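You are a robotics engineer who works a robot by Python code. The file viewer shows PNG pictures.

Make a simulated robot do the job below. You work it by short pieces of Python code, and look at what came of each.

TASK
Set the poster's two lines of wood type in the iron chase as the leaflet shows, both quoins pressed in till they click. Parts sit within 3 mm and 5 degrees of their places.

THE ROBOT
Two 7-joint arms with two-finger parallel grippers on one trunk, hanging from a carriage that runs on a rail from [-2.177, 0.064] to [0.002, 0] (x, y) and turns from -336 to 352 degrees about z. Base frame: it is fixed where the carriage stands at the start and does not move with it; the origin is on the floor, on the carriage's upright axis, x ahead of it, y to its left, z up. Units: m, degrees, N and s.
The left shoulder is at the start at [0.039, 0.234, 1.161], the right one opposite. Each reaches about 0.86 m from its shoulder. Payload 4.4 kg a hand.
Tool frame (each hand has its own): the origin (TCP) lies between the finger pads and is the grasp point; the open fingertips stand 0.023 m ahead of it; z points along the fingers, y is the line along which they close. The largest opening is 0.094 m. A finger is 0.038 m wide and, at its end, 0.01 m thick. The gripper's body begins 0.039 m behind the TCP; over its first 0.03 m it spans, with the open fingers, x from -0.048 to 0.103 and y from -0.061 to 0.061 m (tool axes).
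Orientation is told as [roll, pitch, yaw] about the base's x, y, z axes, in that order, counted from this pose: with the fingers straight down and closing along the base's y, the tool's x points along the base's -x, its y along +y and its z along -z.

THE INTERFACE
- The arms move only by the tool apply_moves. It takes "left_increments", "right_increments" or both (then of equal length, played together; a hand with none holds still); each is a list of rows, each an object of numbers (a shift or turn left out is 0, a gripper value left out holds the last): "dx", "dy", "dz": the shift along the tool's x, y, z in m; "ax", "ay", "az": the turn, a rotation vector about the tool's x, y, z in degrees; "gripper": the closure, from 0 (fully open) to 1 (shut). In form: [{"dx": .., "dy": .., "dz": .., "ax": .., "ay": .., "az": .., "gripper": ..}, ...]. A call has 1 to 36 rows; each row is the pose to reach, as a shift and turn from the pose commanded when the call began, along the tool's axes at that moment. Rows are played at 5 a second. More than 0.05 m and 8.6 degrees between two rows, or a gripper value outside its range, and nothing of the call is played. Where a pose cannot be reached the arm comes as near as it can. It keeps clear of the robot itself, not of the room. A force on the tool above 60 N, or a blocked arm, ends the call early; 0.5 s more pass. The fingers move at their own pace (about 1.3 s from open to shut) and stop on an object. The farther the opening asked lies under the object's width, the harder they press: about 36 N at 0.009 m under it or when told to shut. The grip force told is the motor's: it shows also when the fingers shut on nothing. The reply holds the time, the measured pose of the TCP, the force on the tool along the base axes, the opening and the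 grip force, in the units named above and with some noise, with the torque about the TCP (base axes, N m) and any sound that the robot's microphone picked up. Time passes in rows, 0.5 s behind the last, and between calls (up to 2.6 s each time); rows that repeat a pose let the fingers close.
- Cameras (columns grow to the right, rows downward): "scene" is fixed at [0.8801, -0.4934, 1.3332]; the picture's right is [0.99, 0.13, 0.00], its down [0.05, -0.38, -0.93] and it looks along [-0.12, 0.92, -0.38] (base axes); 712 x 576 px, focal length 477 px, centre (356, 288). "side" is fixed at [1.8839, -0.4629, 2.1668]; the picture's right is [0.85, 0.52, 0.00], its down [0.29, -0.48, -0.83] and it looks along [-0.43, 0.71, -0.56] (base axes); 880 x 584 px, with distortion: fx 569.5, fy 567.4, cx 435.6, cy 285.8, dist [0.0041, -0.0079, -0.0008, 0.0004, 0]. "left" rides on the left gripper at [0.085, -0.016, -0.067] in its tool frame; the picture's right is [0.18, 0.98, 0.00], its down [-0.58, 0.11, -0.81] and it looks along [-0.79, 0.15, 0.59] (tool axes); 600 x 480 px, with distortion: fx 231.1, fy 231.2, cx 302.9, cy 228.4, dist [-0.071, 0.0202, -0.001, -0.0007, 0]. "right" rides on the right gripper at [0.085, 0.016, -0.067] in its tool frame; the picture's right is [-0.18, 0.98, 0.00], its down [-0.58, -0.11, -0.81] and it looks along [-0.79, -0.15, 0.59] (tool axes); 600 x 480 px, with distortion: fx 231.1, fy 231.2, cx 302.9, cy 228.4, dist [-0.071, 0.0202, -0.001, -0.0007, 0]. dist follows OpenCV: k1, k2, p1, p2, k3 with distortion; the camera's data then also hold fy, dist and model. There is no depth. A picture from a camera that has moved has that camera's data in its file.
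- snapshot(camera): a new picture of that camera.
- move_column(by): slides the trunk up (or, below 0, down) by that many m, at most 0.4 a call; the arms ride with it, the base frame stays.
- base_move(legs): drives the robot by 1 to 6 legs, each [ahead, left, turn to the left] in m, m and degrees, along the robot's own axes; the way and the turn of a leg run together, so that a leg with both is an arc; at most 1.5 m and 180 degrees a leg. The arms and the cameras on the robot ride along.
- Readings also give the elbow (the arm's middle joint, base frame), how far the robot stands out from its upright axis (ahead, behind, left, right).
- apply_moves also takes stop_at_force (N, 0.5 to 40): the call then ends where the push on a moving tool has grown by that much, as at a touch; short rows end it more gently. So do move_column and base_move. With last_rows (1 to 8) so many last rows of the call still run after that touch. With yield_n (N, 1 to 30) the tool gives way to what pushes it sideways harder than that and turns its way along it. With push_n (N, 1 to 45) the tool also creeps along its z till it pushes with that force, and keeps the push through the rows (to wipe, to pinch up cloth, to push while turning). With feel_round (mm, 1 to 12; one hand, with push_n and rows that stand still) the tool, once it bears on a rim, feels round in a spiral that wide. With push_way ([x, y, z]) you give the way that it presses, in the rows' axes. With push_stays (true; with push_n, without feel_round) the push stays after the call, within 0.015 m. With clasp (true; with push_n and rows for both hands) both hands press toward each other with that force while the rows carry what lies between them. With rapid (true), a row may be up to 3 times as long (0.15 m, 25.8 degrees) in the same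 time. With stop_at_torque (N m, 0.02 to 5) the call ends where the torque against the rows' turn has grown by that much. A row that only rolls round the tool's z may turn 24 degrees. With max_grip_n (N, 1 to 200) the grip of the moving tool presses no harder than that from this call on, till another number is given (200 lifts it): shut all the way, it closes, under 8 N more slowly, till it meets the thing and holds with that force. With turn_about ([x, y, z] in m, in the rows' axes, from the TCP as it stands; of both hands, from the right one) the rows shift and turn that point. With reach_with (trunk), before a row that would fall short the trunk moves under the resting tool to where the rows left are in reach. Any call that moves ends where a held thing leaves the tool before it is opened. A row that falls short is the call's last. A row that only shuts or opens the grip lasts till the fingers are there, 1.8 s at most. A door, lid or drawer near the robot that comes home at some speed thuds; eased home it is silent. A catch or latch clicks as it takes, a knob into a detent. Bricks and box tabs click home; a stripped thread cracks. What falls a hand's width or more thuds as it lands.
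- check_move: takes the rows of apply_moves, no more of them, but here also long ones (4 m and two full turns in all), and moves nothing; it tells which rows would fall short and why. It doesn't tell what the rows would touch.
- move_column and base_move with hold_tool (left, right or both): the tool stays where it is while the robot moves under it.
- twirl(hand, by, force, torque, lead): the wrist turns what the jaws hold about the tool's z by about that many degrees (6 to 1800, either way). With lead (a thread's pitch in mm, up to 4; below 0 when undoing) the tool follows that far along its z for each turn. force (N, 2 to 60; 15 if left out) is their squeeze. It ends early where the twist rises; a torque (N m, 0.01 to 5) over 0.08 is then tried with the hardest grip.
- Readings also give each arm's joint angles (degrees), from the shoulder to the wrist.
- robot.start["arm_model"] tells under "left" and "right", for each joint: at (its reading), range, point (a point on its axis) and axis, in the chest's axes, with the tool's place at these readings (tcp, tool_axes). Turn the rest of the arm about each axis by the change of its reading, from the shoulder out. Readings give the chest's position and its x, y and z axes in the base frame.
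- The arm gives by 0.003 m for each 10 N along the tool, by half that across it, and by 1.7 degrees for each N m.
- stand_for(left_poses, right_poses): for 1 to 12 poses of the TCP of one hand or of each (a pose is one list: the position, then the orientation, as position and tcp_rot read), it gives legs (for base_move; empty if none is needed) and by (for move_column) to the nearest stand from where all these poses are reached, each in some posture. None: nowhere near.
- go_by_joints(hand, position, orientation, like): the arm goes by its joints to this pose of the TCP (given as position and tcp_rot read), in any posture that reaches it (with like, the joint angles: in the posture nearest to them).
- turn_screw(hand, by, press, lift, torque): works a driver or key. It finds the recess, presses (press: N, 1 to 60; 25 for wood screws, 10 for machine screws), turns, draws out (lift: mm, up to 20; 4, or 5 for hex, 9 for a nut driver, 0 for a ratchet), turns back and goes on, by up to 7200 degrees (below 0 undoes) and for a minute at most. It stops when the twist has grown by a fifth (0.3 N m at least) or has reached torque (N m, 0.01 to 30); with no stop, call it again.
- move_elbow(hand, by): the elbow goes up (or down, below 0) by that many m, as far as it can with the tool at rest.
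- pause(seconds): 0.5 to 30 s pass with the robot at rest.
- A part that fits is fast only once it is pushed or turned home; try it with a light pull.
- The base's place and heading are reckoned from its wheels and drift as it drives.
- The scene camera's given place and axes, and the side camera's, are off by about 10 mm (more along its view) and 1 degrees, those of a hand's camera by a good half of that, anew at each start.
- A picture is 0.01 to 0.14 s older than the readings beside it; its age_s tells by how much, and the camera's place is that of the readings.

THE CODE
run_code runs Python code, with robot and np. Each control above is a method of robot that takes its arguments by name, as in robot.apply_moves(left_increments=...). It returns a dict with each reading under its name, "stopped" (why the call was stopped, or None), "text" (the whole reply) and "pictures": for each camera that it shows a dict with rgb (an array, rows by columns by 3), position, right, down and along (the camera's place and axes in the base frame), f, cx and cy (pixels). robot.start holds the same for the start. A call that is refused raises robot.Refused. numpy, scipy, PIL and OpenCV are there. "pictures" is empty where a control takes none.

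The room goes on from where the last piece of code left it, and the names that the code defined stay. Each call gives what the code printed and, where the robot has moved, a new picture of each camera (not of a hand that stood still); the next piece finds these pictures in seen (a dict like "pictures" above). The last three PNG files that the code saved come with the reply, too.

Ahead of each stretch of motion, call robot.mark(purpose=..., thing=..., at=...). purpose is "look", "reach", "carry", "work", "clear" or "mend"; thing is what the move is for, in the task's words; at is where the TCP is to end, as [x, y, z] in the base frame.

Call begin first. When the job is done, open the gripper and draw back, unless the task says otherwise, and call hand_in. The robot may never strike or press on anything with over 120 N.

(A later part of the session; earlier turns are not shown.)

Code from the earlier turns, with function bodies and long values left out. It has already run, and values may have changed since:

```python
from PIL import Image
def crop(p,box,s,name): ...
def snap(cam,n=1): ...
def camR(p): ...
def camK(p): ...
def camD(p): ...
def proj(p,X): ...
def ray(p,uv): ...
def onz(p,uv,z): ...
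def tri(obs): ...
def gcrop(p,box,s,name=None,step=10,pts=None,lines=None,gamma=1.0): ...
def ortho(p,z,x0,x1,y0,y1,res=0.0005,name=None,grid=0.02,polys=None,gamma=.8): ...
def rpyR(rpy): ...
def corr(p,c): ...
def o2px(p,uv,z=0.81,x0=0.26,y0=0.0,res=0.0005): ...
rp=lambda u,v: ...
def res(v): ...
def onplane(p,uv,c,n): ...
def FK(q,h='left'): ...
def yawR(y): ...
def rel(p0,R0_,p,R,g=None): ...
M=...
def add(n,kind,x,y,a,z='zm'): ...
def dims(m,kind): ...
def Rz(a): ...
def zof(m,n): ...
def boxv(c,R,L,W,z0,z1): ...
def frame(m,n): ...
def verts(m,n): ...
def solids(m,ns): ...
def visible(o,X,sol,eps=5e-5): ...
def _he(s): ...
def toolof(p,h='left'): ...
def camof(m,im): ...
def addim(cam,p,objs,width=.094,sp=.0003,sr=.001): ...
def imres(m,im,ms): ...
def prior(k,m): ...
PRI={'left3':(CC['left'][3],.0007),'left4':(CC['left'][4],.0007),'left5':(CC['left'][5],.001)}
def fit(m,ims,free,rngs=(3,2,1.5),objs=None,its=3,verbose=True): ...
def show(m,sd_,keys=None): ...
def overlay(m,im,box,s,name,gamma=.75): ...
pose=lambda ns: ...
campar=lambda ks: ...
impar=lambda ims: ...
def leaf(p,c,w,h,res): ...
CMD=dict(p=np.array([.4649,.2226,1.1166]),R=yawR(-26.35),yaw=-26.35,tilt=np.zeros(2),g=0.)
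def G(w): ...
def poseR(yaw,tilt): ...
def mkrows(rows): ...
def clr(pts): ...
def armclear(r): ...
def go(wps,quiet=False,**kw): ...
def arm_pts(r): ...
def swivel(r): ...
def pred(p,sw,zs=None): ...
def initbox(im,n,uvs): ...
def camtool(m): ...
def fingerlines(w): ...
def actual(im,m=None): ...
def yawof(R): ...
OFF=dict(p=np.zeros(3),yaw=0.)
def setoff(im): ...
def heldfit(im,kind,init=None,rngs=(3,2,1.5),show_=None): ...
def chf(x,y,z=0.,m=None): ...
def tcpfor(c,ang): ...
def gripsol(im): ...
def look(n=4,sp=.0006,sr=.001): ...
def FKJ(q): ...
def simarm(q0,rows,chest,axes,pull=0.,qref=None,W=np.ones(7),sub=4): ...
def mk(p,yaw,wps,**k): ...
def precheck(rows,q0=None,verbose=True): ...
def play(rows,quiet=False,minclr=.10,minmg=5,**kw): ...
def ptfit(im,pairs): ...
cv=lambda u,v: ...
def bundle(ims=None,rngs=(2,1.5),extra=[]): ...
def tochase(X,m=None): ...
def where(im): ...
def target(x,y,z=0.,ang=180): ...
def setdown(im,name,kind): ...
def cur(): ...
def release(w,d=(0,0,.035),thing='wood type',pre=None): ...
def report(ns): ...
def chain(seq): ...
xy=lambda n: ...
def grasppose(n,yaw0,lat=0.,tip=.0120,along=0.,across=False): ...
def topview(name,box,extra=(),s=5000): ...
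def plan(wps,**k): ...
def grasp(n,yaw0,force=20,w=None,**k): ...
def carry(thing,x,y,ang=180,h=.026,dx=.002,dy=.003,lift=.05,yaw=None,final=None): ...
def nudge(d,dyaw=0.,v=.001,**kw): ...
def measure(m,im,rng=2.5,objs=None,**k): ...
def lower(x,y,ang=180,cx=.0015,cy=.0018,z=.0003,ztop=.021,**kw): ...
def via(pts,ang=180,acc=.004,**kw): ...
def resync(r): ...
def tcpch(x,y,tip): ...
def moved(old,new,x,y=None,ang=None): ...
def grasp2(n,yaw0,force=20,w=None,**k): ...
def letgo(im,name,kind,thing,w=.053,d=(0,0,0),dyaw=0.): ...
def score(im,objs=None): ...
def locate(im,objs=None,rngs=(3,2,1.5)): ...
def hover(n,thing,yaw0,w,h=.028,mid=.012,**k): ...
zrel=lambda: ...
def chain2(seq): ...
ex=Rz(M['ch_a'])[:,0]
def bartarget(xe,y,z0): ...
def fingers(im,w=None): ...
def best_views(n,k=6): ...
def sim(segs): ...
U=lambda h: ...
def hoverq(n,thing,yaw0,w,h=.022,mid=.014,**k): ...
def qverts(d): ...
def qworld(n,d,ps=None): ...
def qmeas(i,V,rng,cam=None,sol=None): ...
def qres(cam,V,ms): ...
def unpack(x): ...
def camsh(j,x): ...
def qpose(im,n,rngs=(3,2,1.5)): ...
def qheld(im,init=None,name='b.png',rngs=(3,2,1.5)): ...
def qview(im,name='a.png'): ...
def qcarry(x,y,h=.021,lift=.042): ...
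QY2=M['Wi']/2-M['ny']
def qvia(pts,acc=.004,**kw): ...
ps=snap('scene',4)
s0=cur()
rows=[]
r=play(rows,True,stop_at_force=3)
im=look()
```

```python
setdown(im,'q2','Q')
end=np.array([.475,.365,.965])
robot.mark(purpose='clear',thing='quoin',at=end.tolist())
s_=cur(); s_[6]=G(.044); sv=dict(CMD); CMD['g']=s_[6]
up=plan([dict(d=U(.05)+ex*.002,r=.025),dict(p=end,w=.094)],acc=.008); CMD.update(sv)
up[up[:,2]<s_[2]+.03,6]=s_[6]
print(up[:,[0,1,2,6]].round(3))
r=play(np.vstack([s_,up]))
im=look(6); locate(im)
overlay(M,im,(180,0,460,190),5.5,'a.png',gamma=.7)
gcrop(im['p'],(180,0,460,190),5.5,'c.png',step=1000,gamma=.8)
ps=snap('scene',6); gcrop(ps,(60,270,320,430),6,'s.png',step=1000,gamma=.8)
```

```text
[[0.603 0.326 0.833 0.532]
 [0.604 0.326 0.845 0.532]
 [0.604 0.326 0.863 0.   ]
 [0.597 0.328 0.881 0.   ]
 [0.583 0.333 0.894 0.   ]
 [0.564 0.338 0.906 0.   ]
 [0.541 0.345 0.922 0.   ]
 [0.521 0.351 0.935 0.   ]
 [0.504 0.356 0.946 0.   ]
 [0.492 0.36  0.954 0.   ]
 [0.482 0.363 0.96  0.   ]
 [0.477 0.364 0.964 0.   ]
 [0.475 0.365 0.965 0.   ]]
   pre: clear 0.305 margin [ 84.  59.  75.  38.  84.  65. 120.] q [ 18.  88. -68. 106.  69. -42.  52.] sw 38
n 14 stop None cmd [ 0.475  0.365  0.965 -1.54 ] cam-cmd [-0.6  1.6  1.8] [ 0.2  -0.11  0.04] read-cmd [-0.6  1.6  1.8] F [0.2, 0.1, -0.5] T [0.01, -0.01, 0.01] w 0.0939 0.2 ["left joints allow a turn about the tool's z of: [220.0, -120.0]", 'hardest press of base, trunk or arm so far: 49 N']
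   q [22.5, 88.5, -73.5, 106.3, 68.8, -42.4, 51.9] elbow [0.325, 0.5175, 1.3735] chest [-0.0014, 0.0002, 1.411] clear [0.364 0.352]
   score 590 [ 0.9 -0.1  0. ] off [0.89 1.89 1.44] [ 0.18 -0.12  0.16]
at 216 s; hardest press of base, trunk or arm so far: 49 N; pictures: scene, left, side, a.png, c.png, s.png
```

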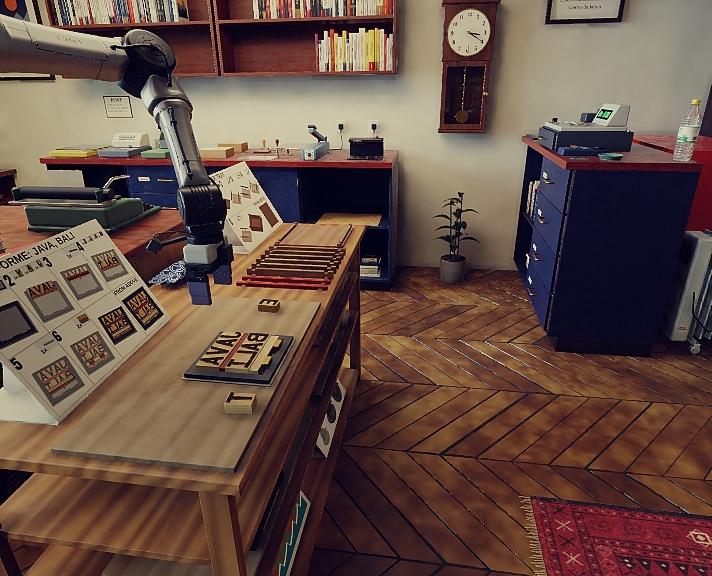

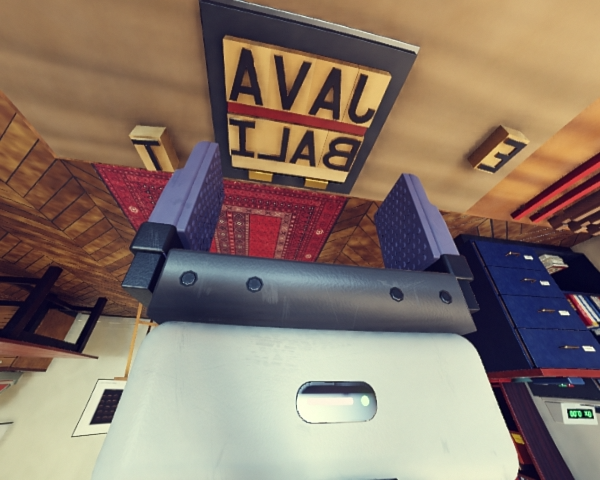

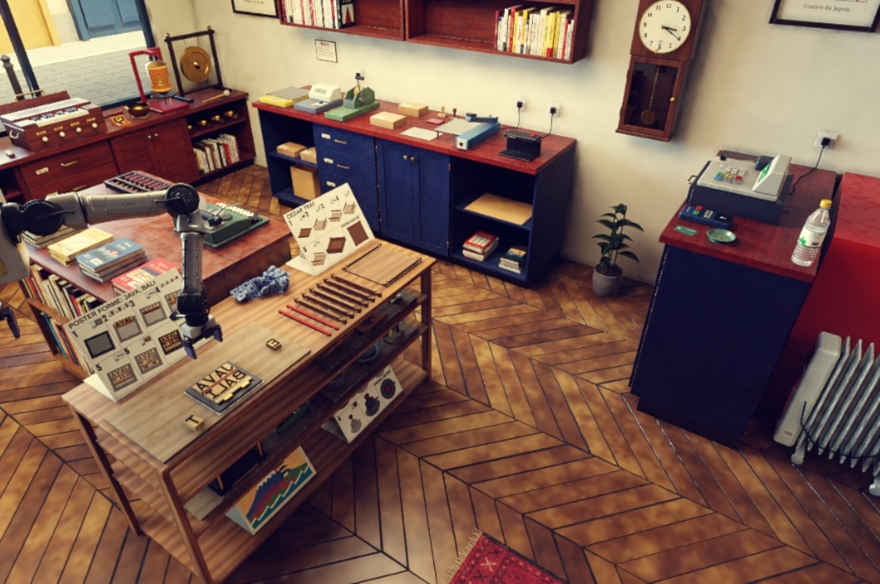

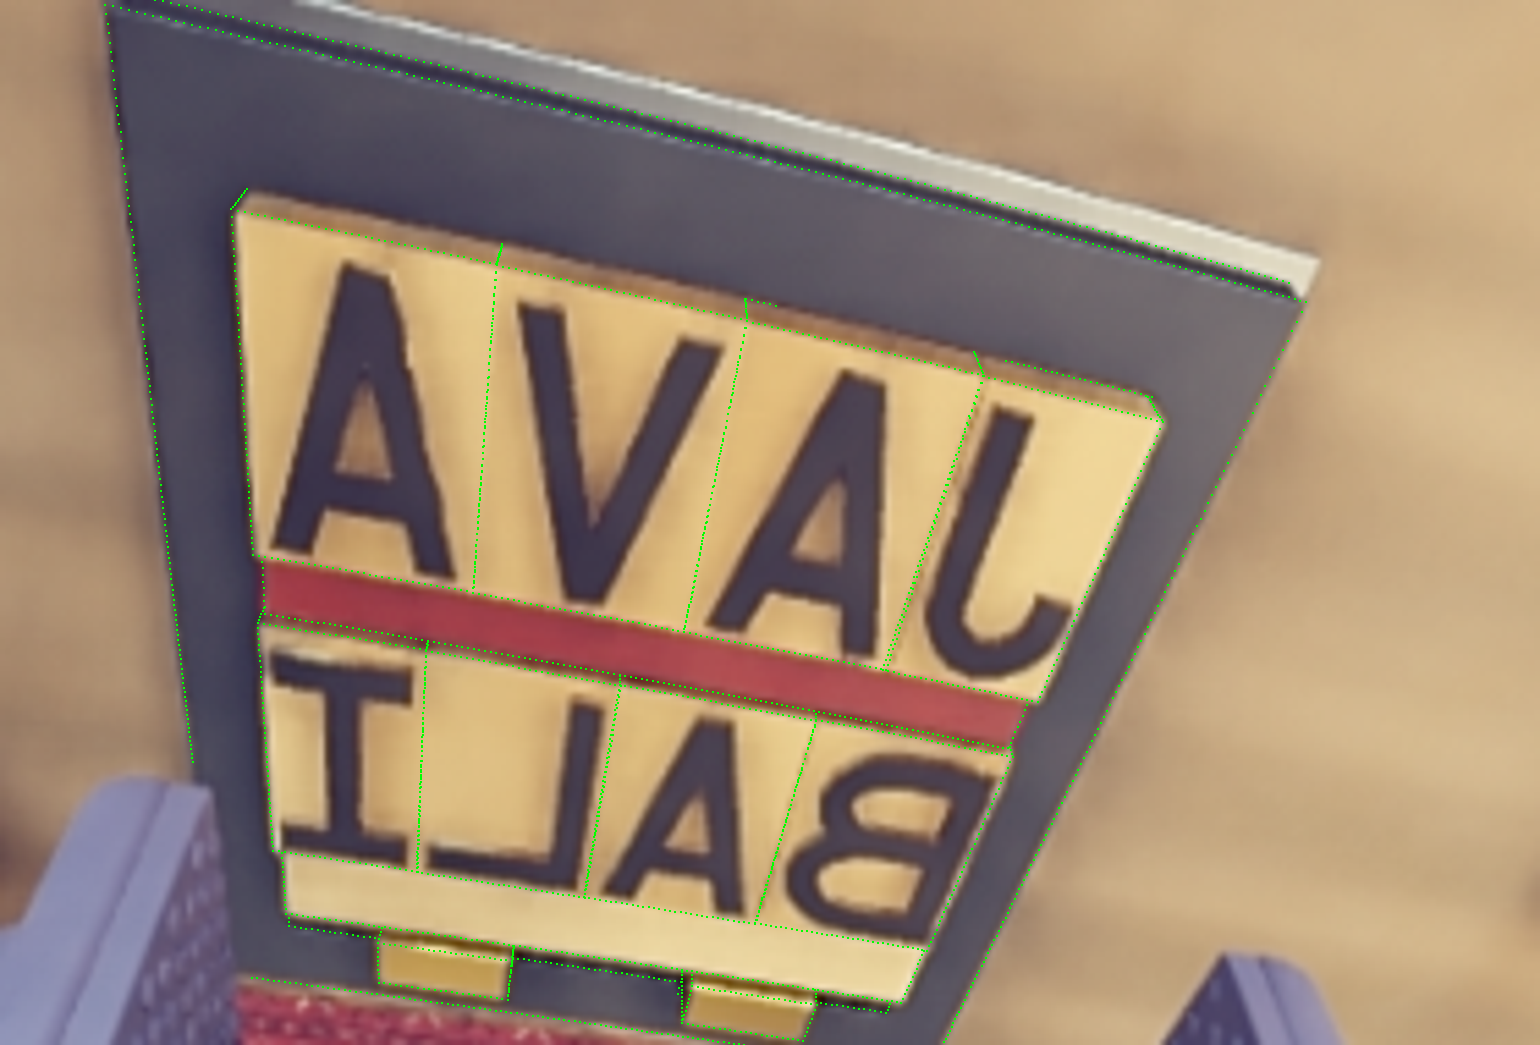

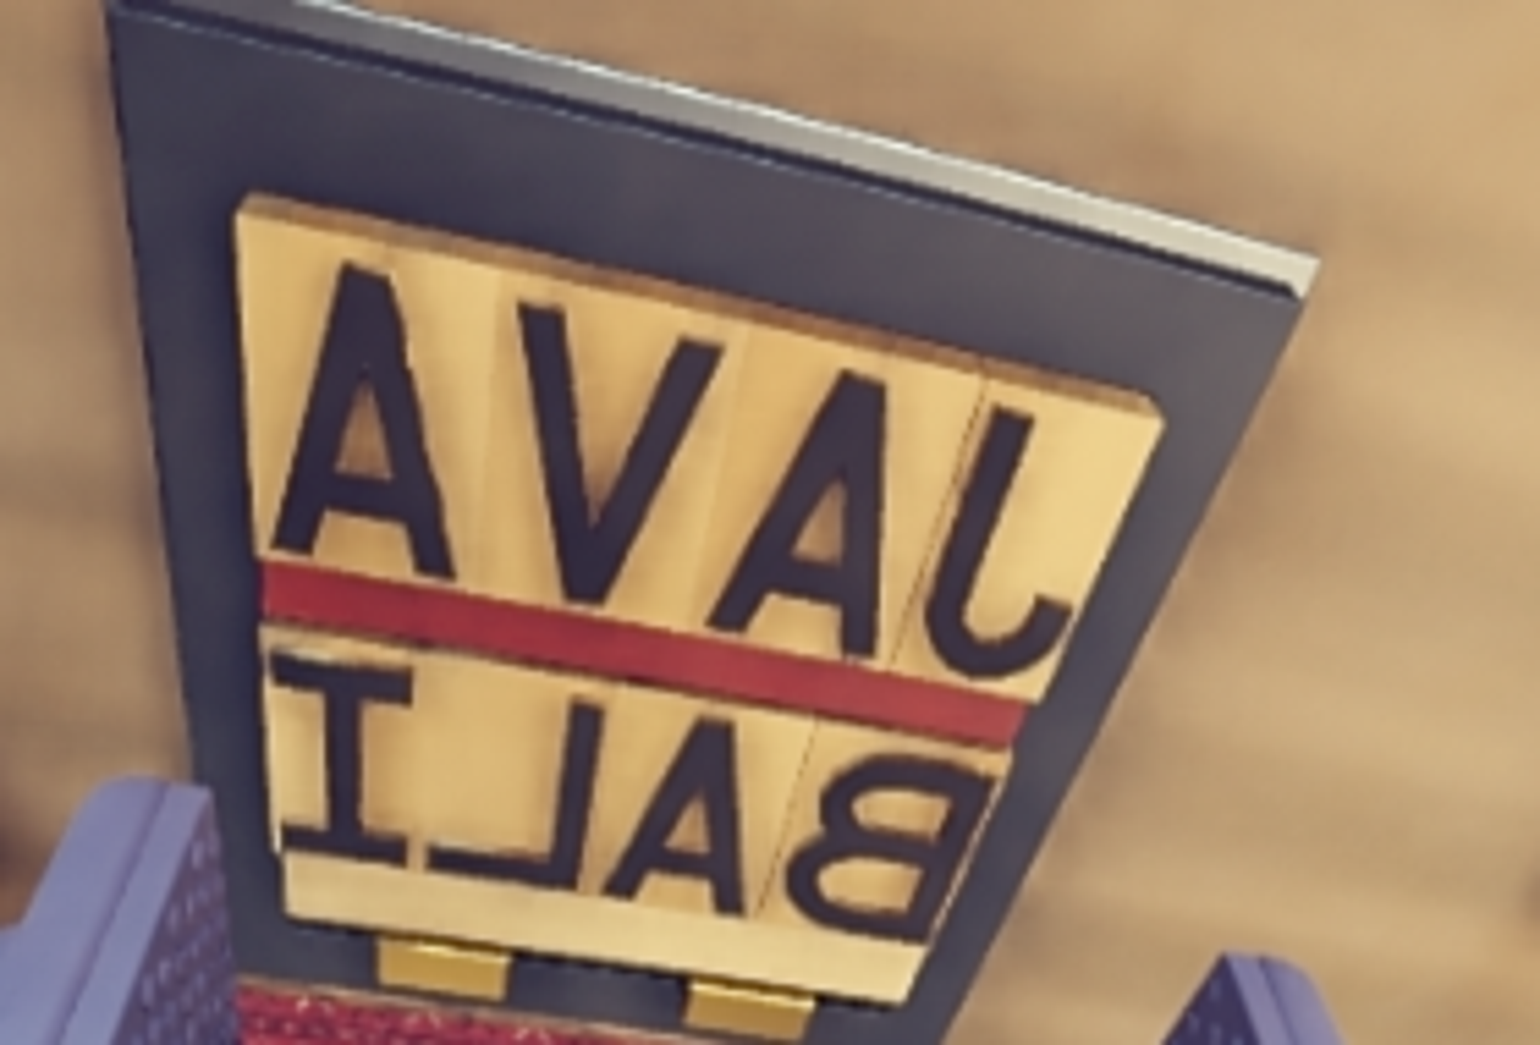

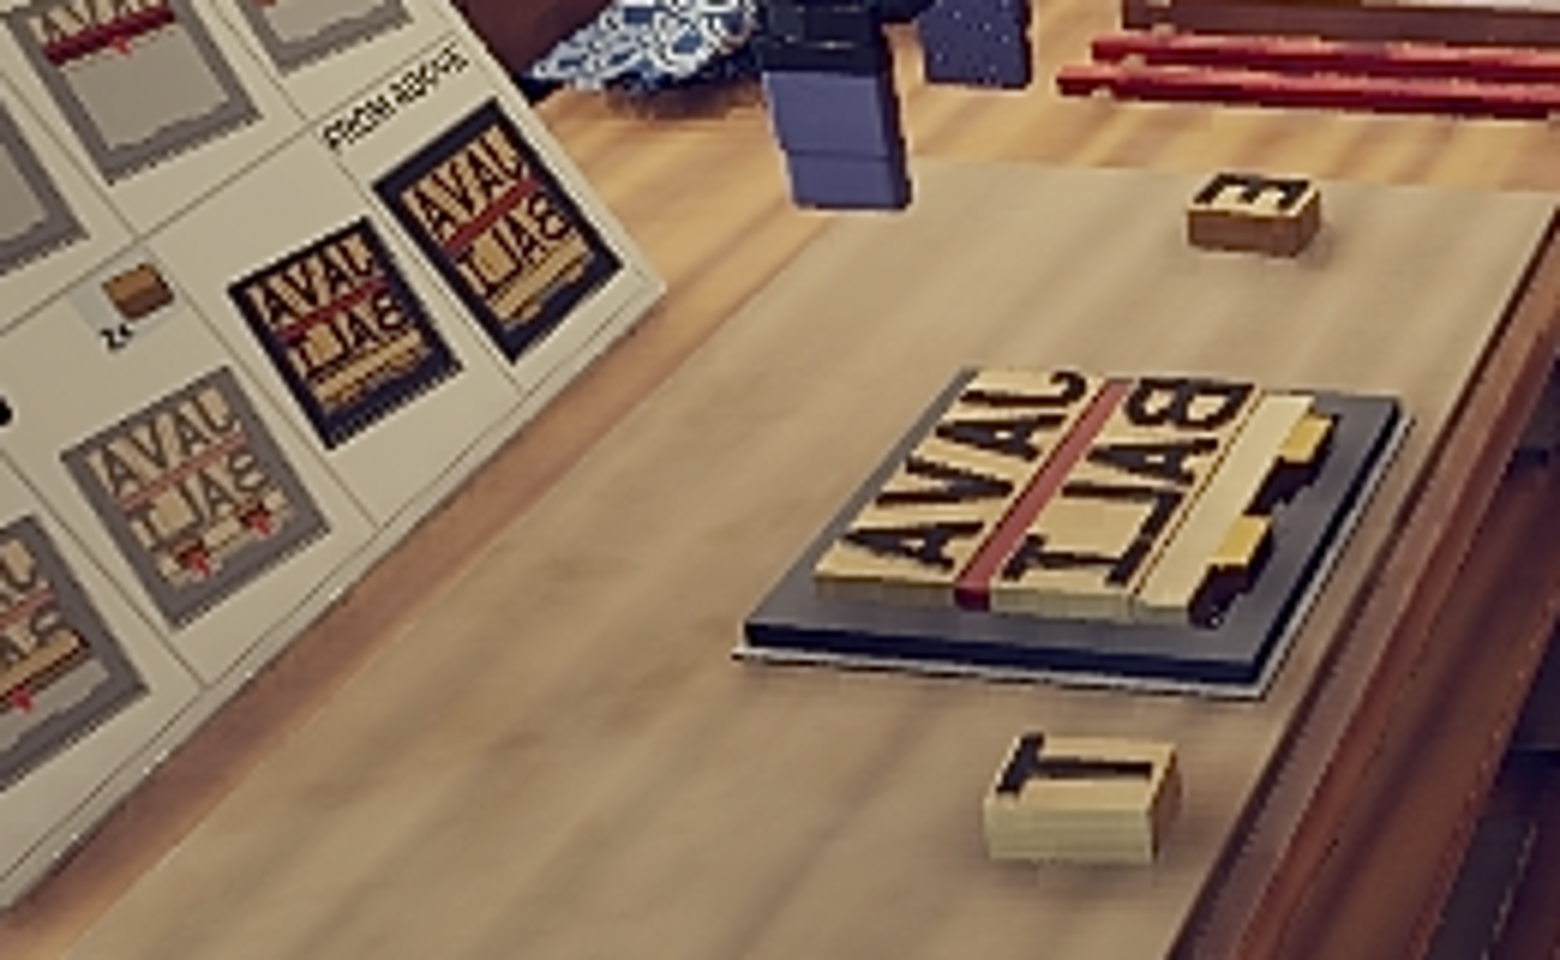

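```python
parts=['a1','v','a2','j','r2','i','l','a3','b','f2','q1','q2']
old={k:M[k] for k in pose(['T','E'])}
PRI.update({k_:(M[k_],.001 if k_[-1]!='a' else .01) for k_ in pose(parts)})
s=fit(M,[im],pose(parts+['T','E']),rngs=(2,1.5)); report(parts)
print({k:round((M[k]-v)*(57.3 if k[-1]=='a' else 1e3),2) for k,v in old.items()})
for cam,box,sc in [('side',(0,150,480,500),1.7),('scene',(0,150,400,500),2)]:
    a=robot.start['pictures'][cam]['rgb']; b=snap(cam,4)['rgb']
    A=Image.fromarray(a).crop(box); B=Image.fromarray(b).crop(box); D=Image.fromarray(np.clip(np.abs(a.astype(int)-b)*3,0,255).astype(np.uint8)).crop(box); E_=Image.blend(A,B,.5)
    W_=Image.new('RGB',(A.width*2,A.height*2)); [W_.paste(I,(k%2*A.width,k//2*A.height)) for k,I in enumerate([A,B,D,E_])]
    W_.resize((int(W_.width*sc),int(W_.height*sc)),Image.BICUBIC).save(cam+'_cmp.png')
```

```text
[(911, 0.14)]
   a1 c [25.14 19.46] ang 179.98 x [2.000e-02 5.025e+01] y [ 0.35 38.56]
   v c [25.13 57.56] ang 179.94 x [ 0.   50.26] y [38.52 76.61]
   a2 c [25.17 95.09] ang 180.14 x [2.000e-02 5.033e+01] y [ 75.93 114.25]
   j c [ 25.16 129.5 ] ang 179.68 x [-3.000e-02  5.036e+01] y [113.89 145.1 ]
   r2 c [55.27 72.46] ang 89.93 x [49.18 61.35] y [  0.86 144.06]
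   i c [87.72 14.67] ang 180.05 x [ 62.6  112.84] y [-0.5  29.85]
   l c [87.57 47.26] ang 179.82 x [ 62.4  112.74] y [29.06 65.47]
   a3 c [87.4  84.69] ang 179.87 x [ 62.24 112.55] y [ 65.53 103.84]
   b c [ 87.26 123.94] ang 180.08 x [ 62.13 112.4 ] y [103.83 144.06]
   f2 c [122.03  73.48] ang 90.16 x [112.32 131.75] y [  1.45 145.52]
   q1 c [138.26 109.15] ang 269.96 x [132.3  144.22] y [ 94.16 124.14]
   q2 c [138.38  37.08] ang 90.43 x [132.31 144.44] y [22.05 52.11]
{'T_x': np.float64(-0.6), 'T_y': np.float64(0.45), 'T_a': np.float64(-0.11), 'E_x': np.float64(-0.18), 'E_y': np.float64(-0.02), 'E_a': np.float64(-0.35)}
at 216 s; hardest press of base, trunk or arm so far: 49 N; pictures: side_cmp.png, scene_cmp.png
```

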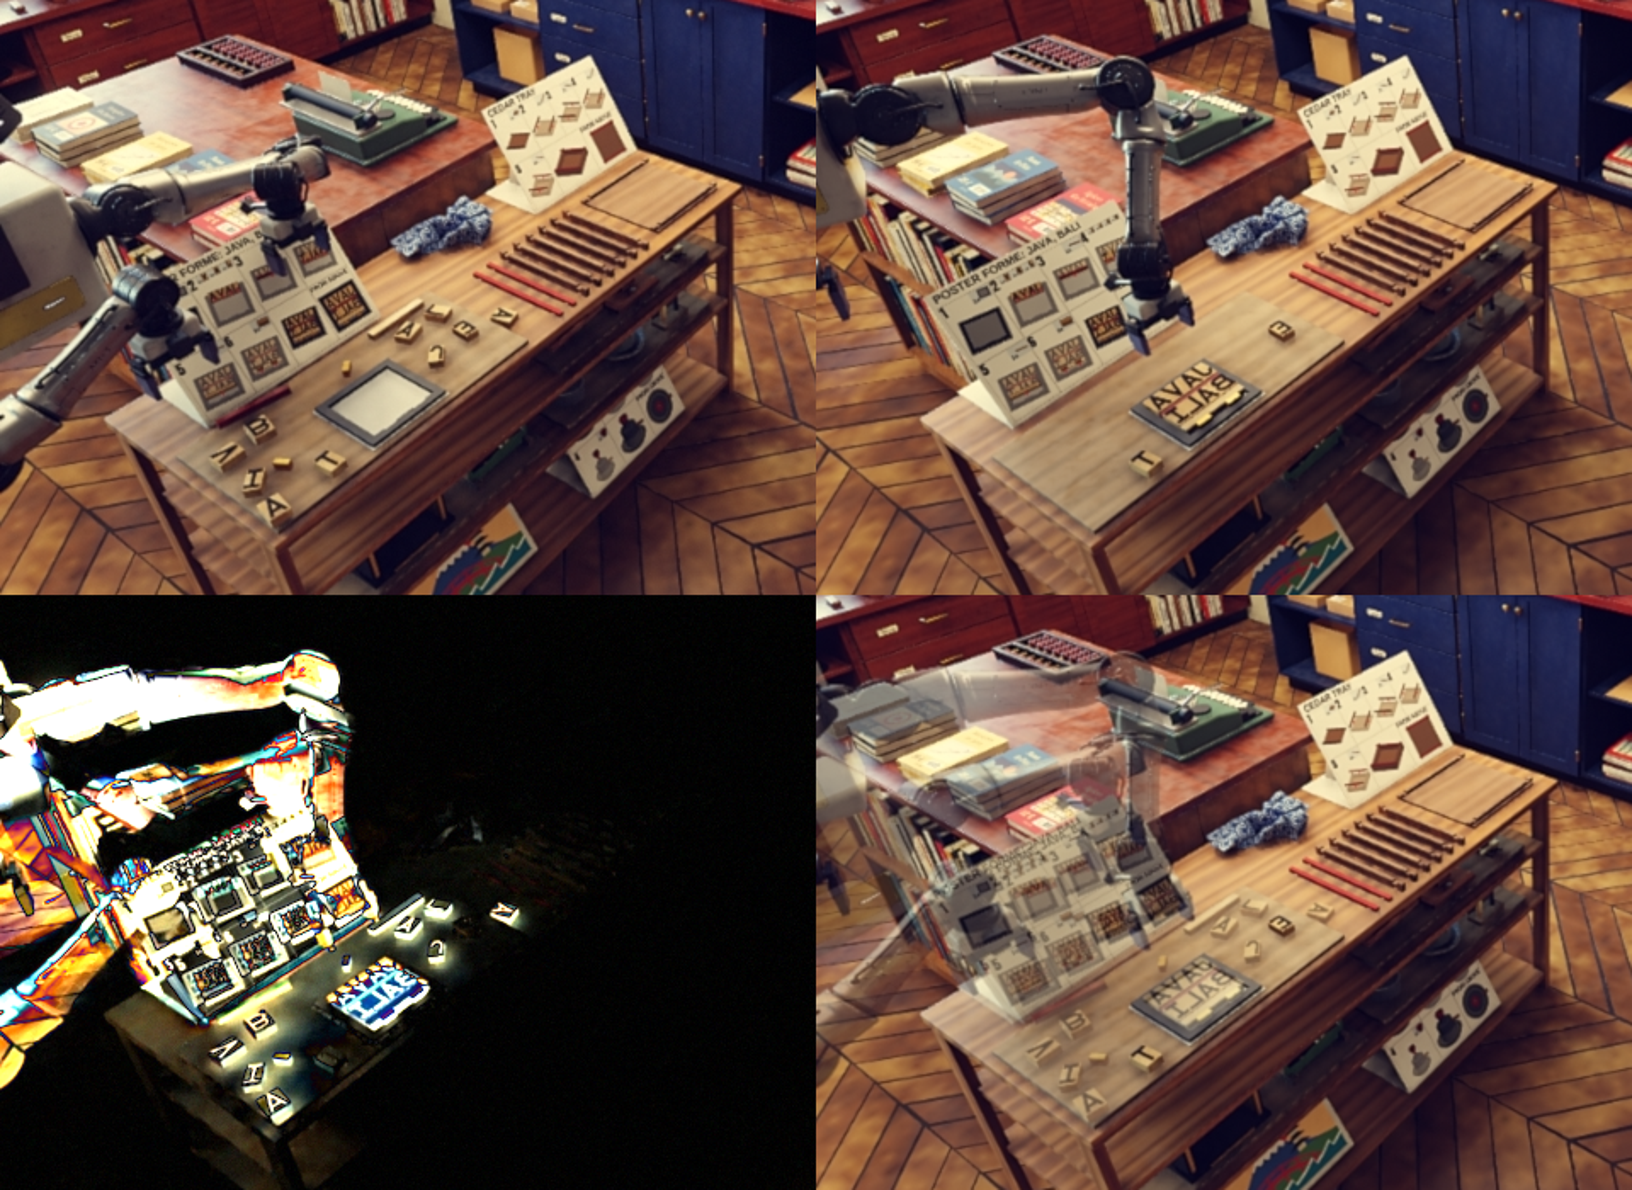

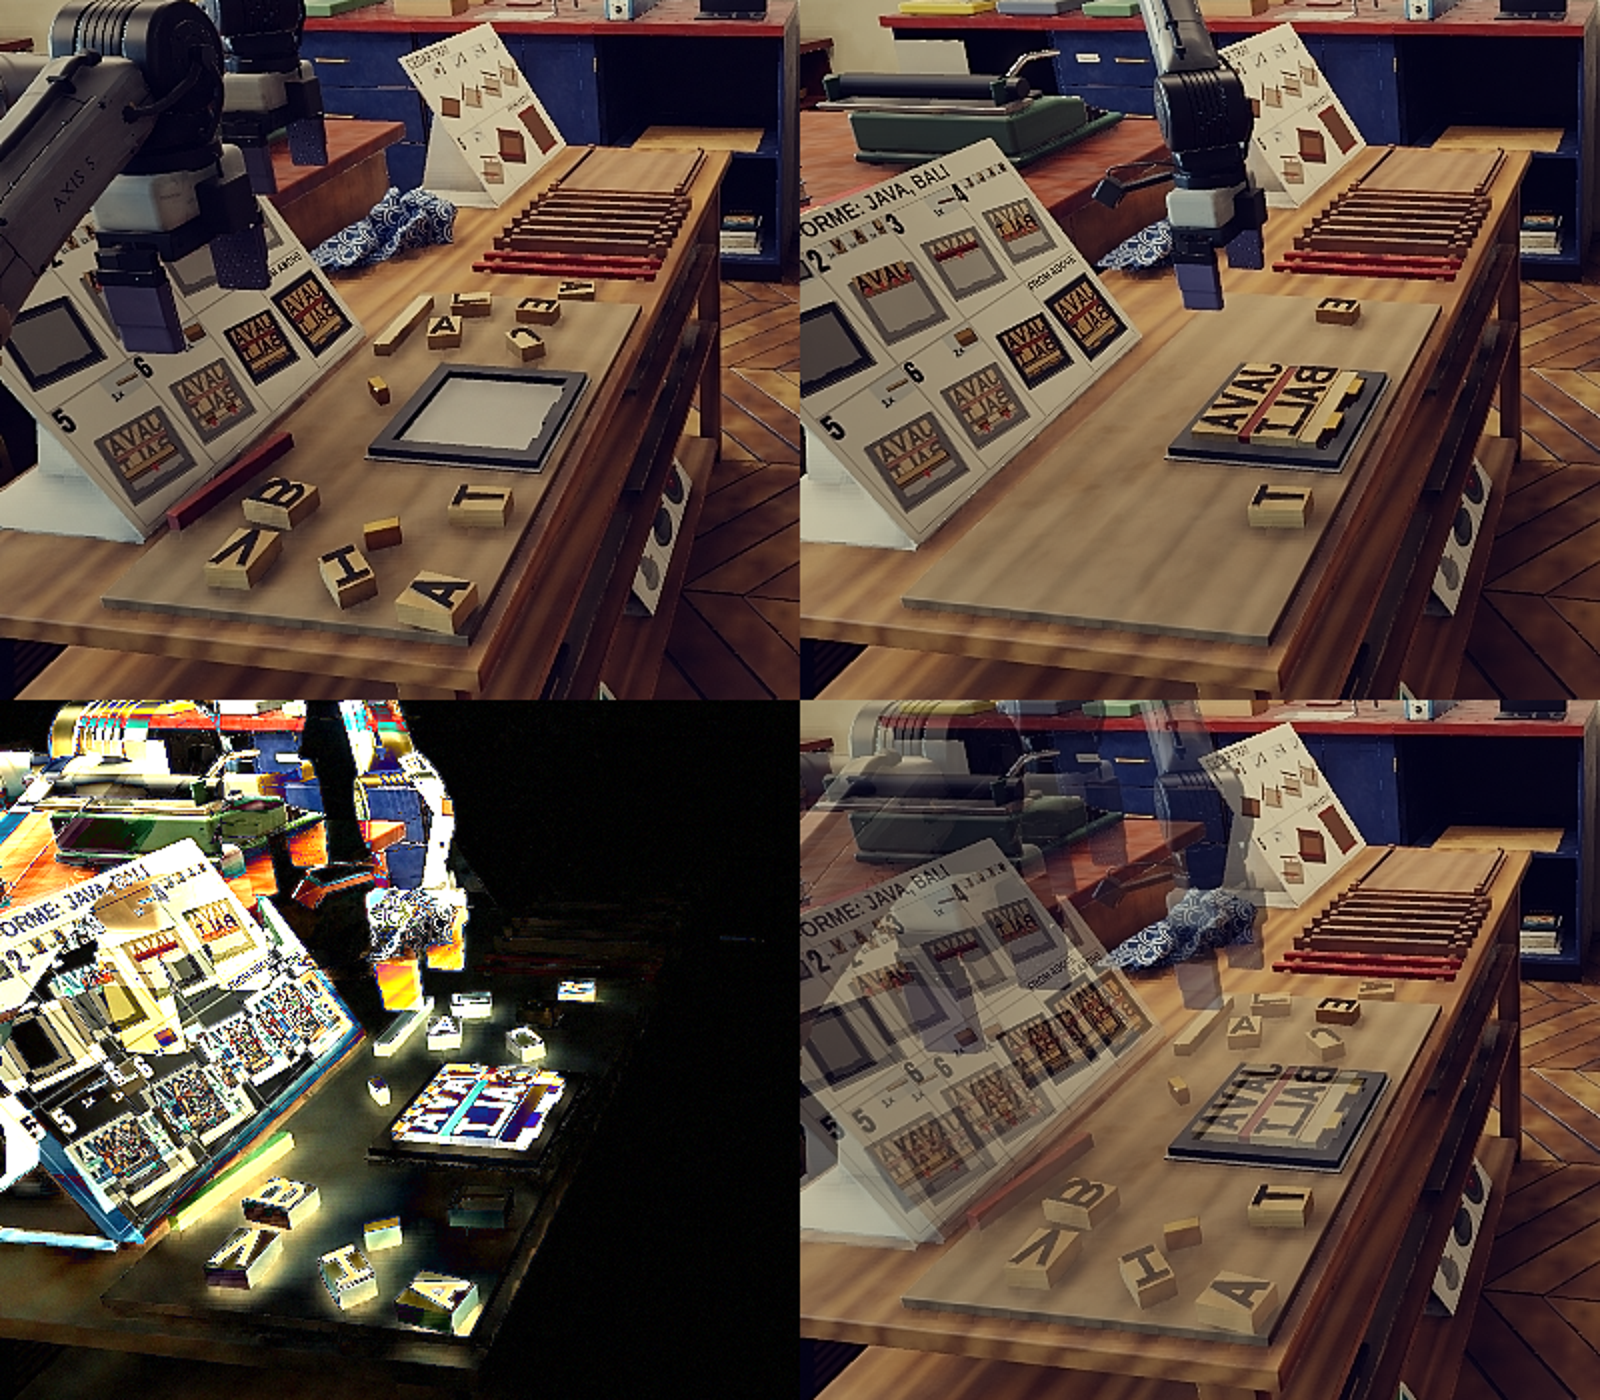

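Request:
hand_in()

```text
Handed in.
```

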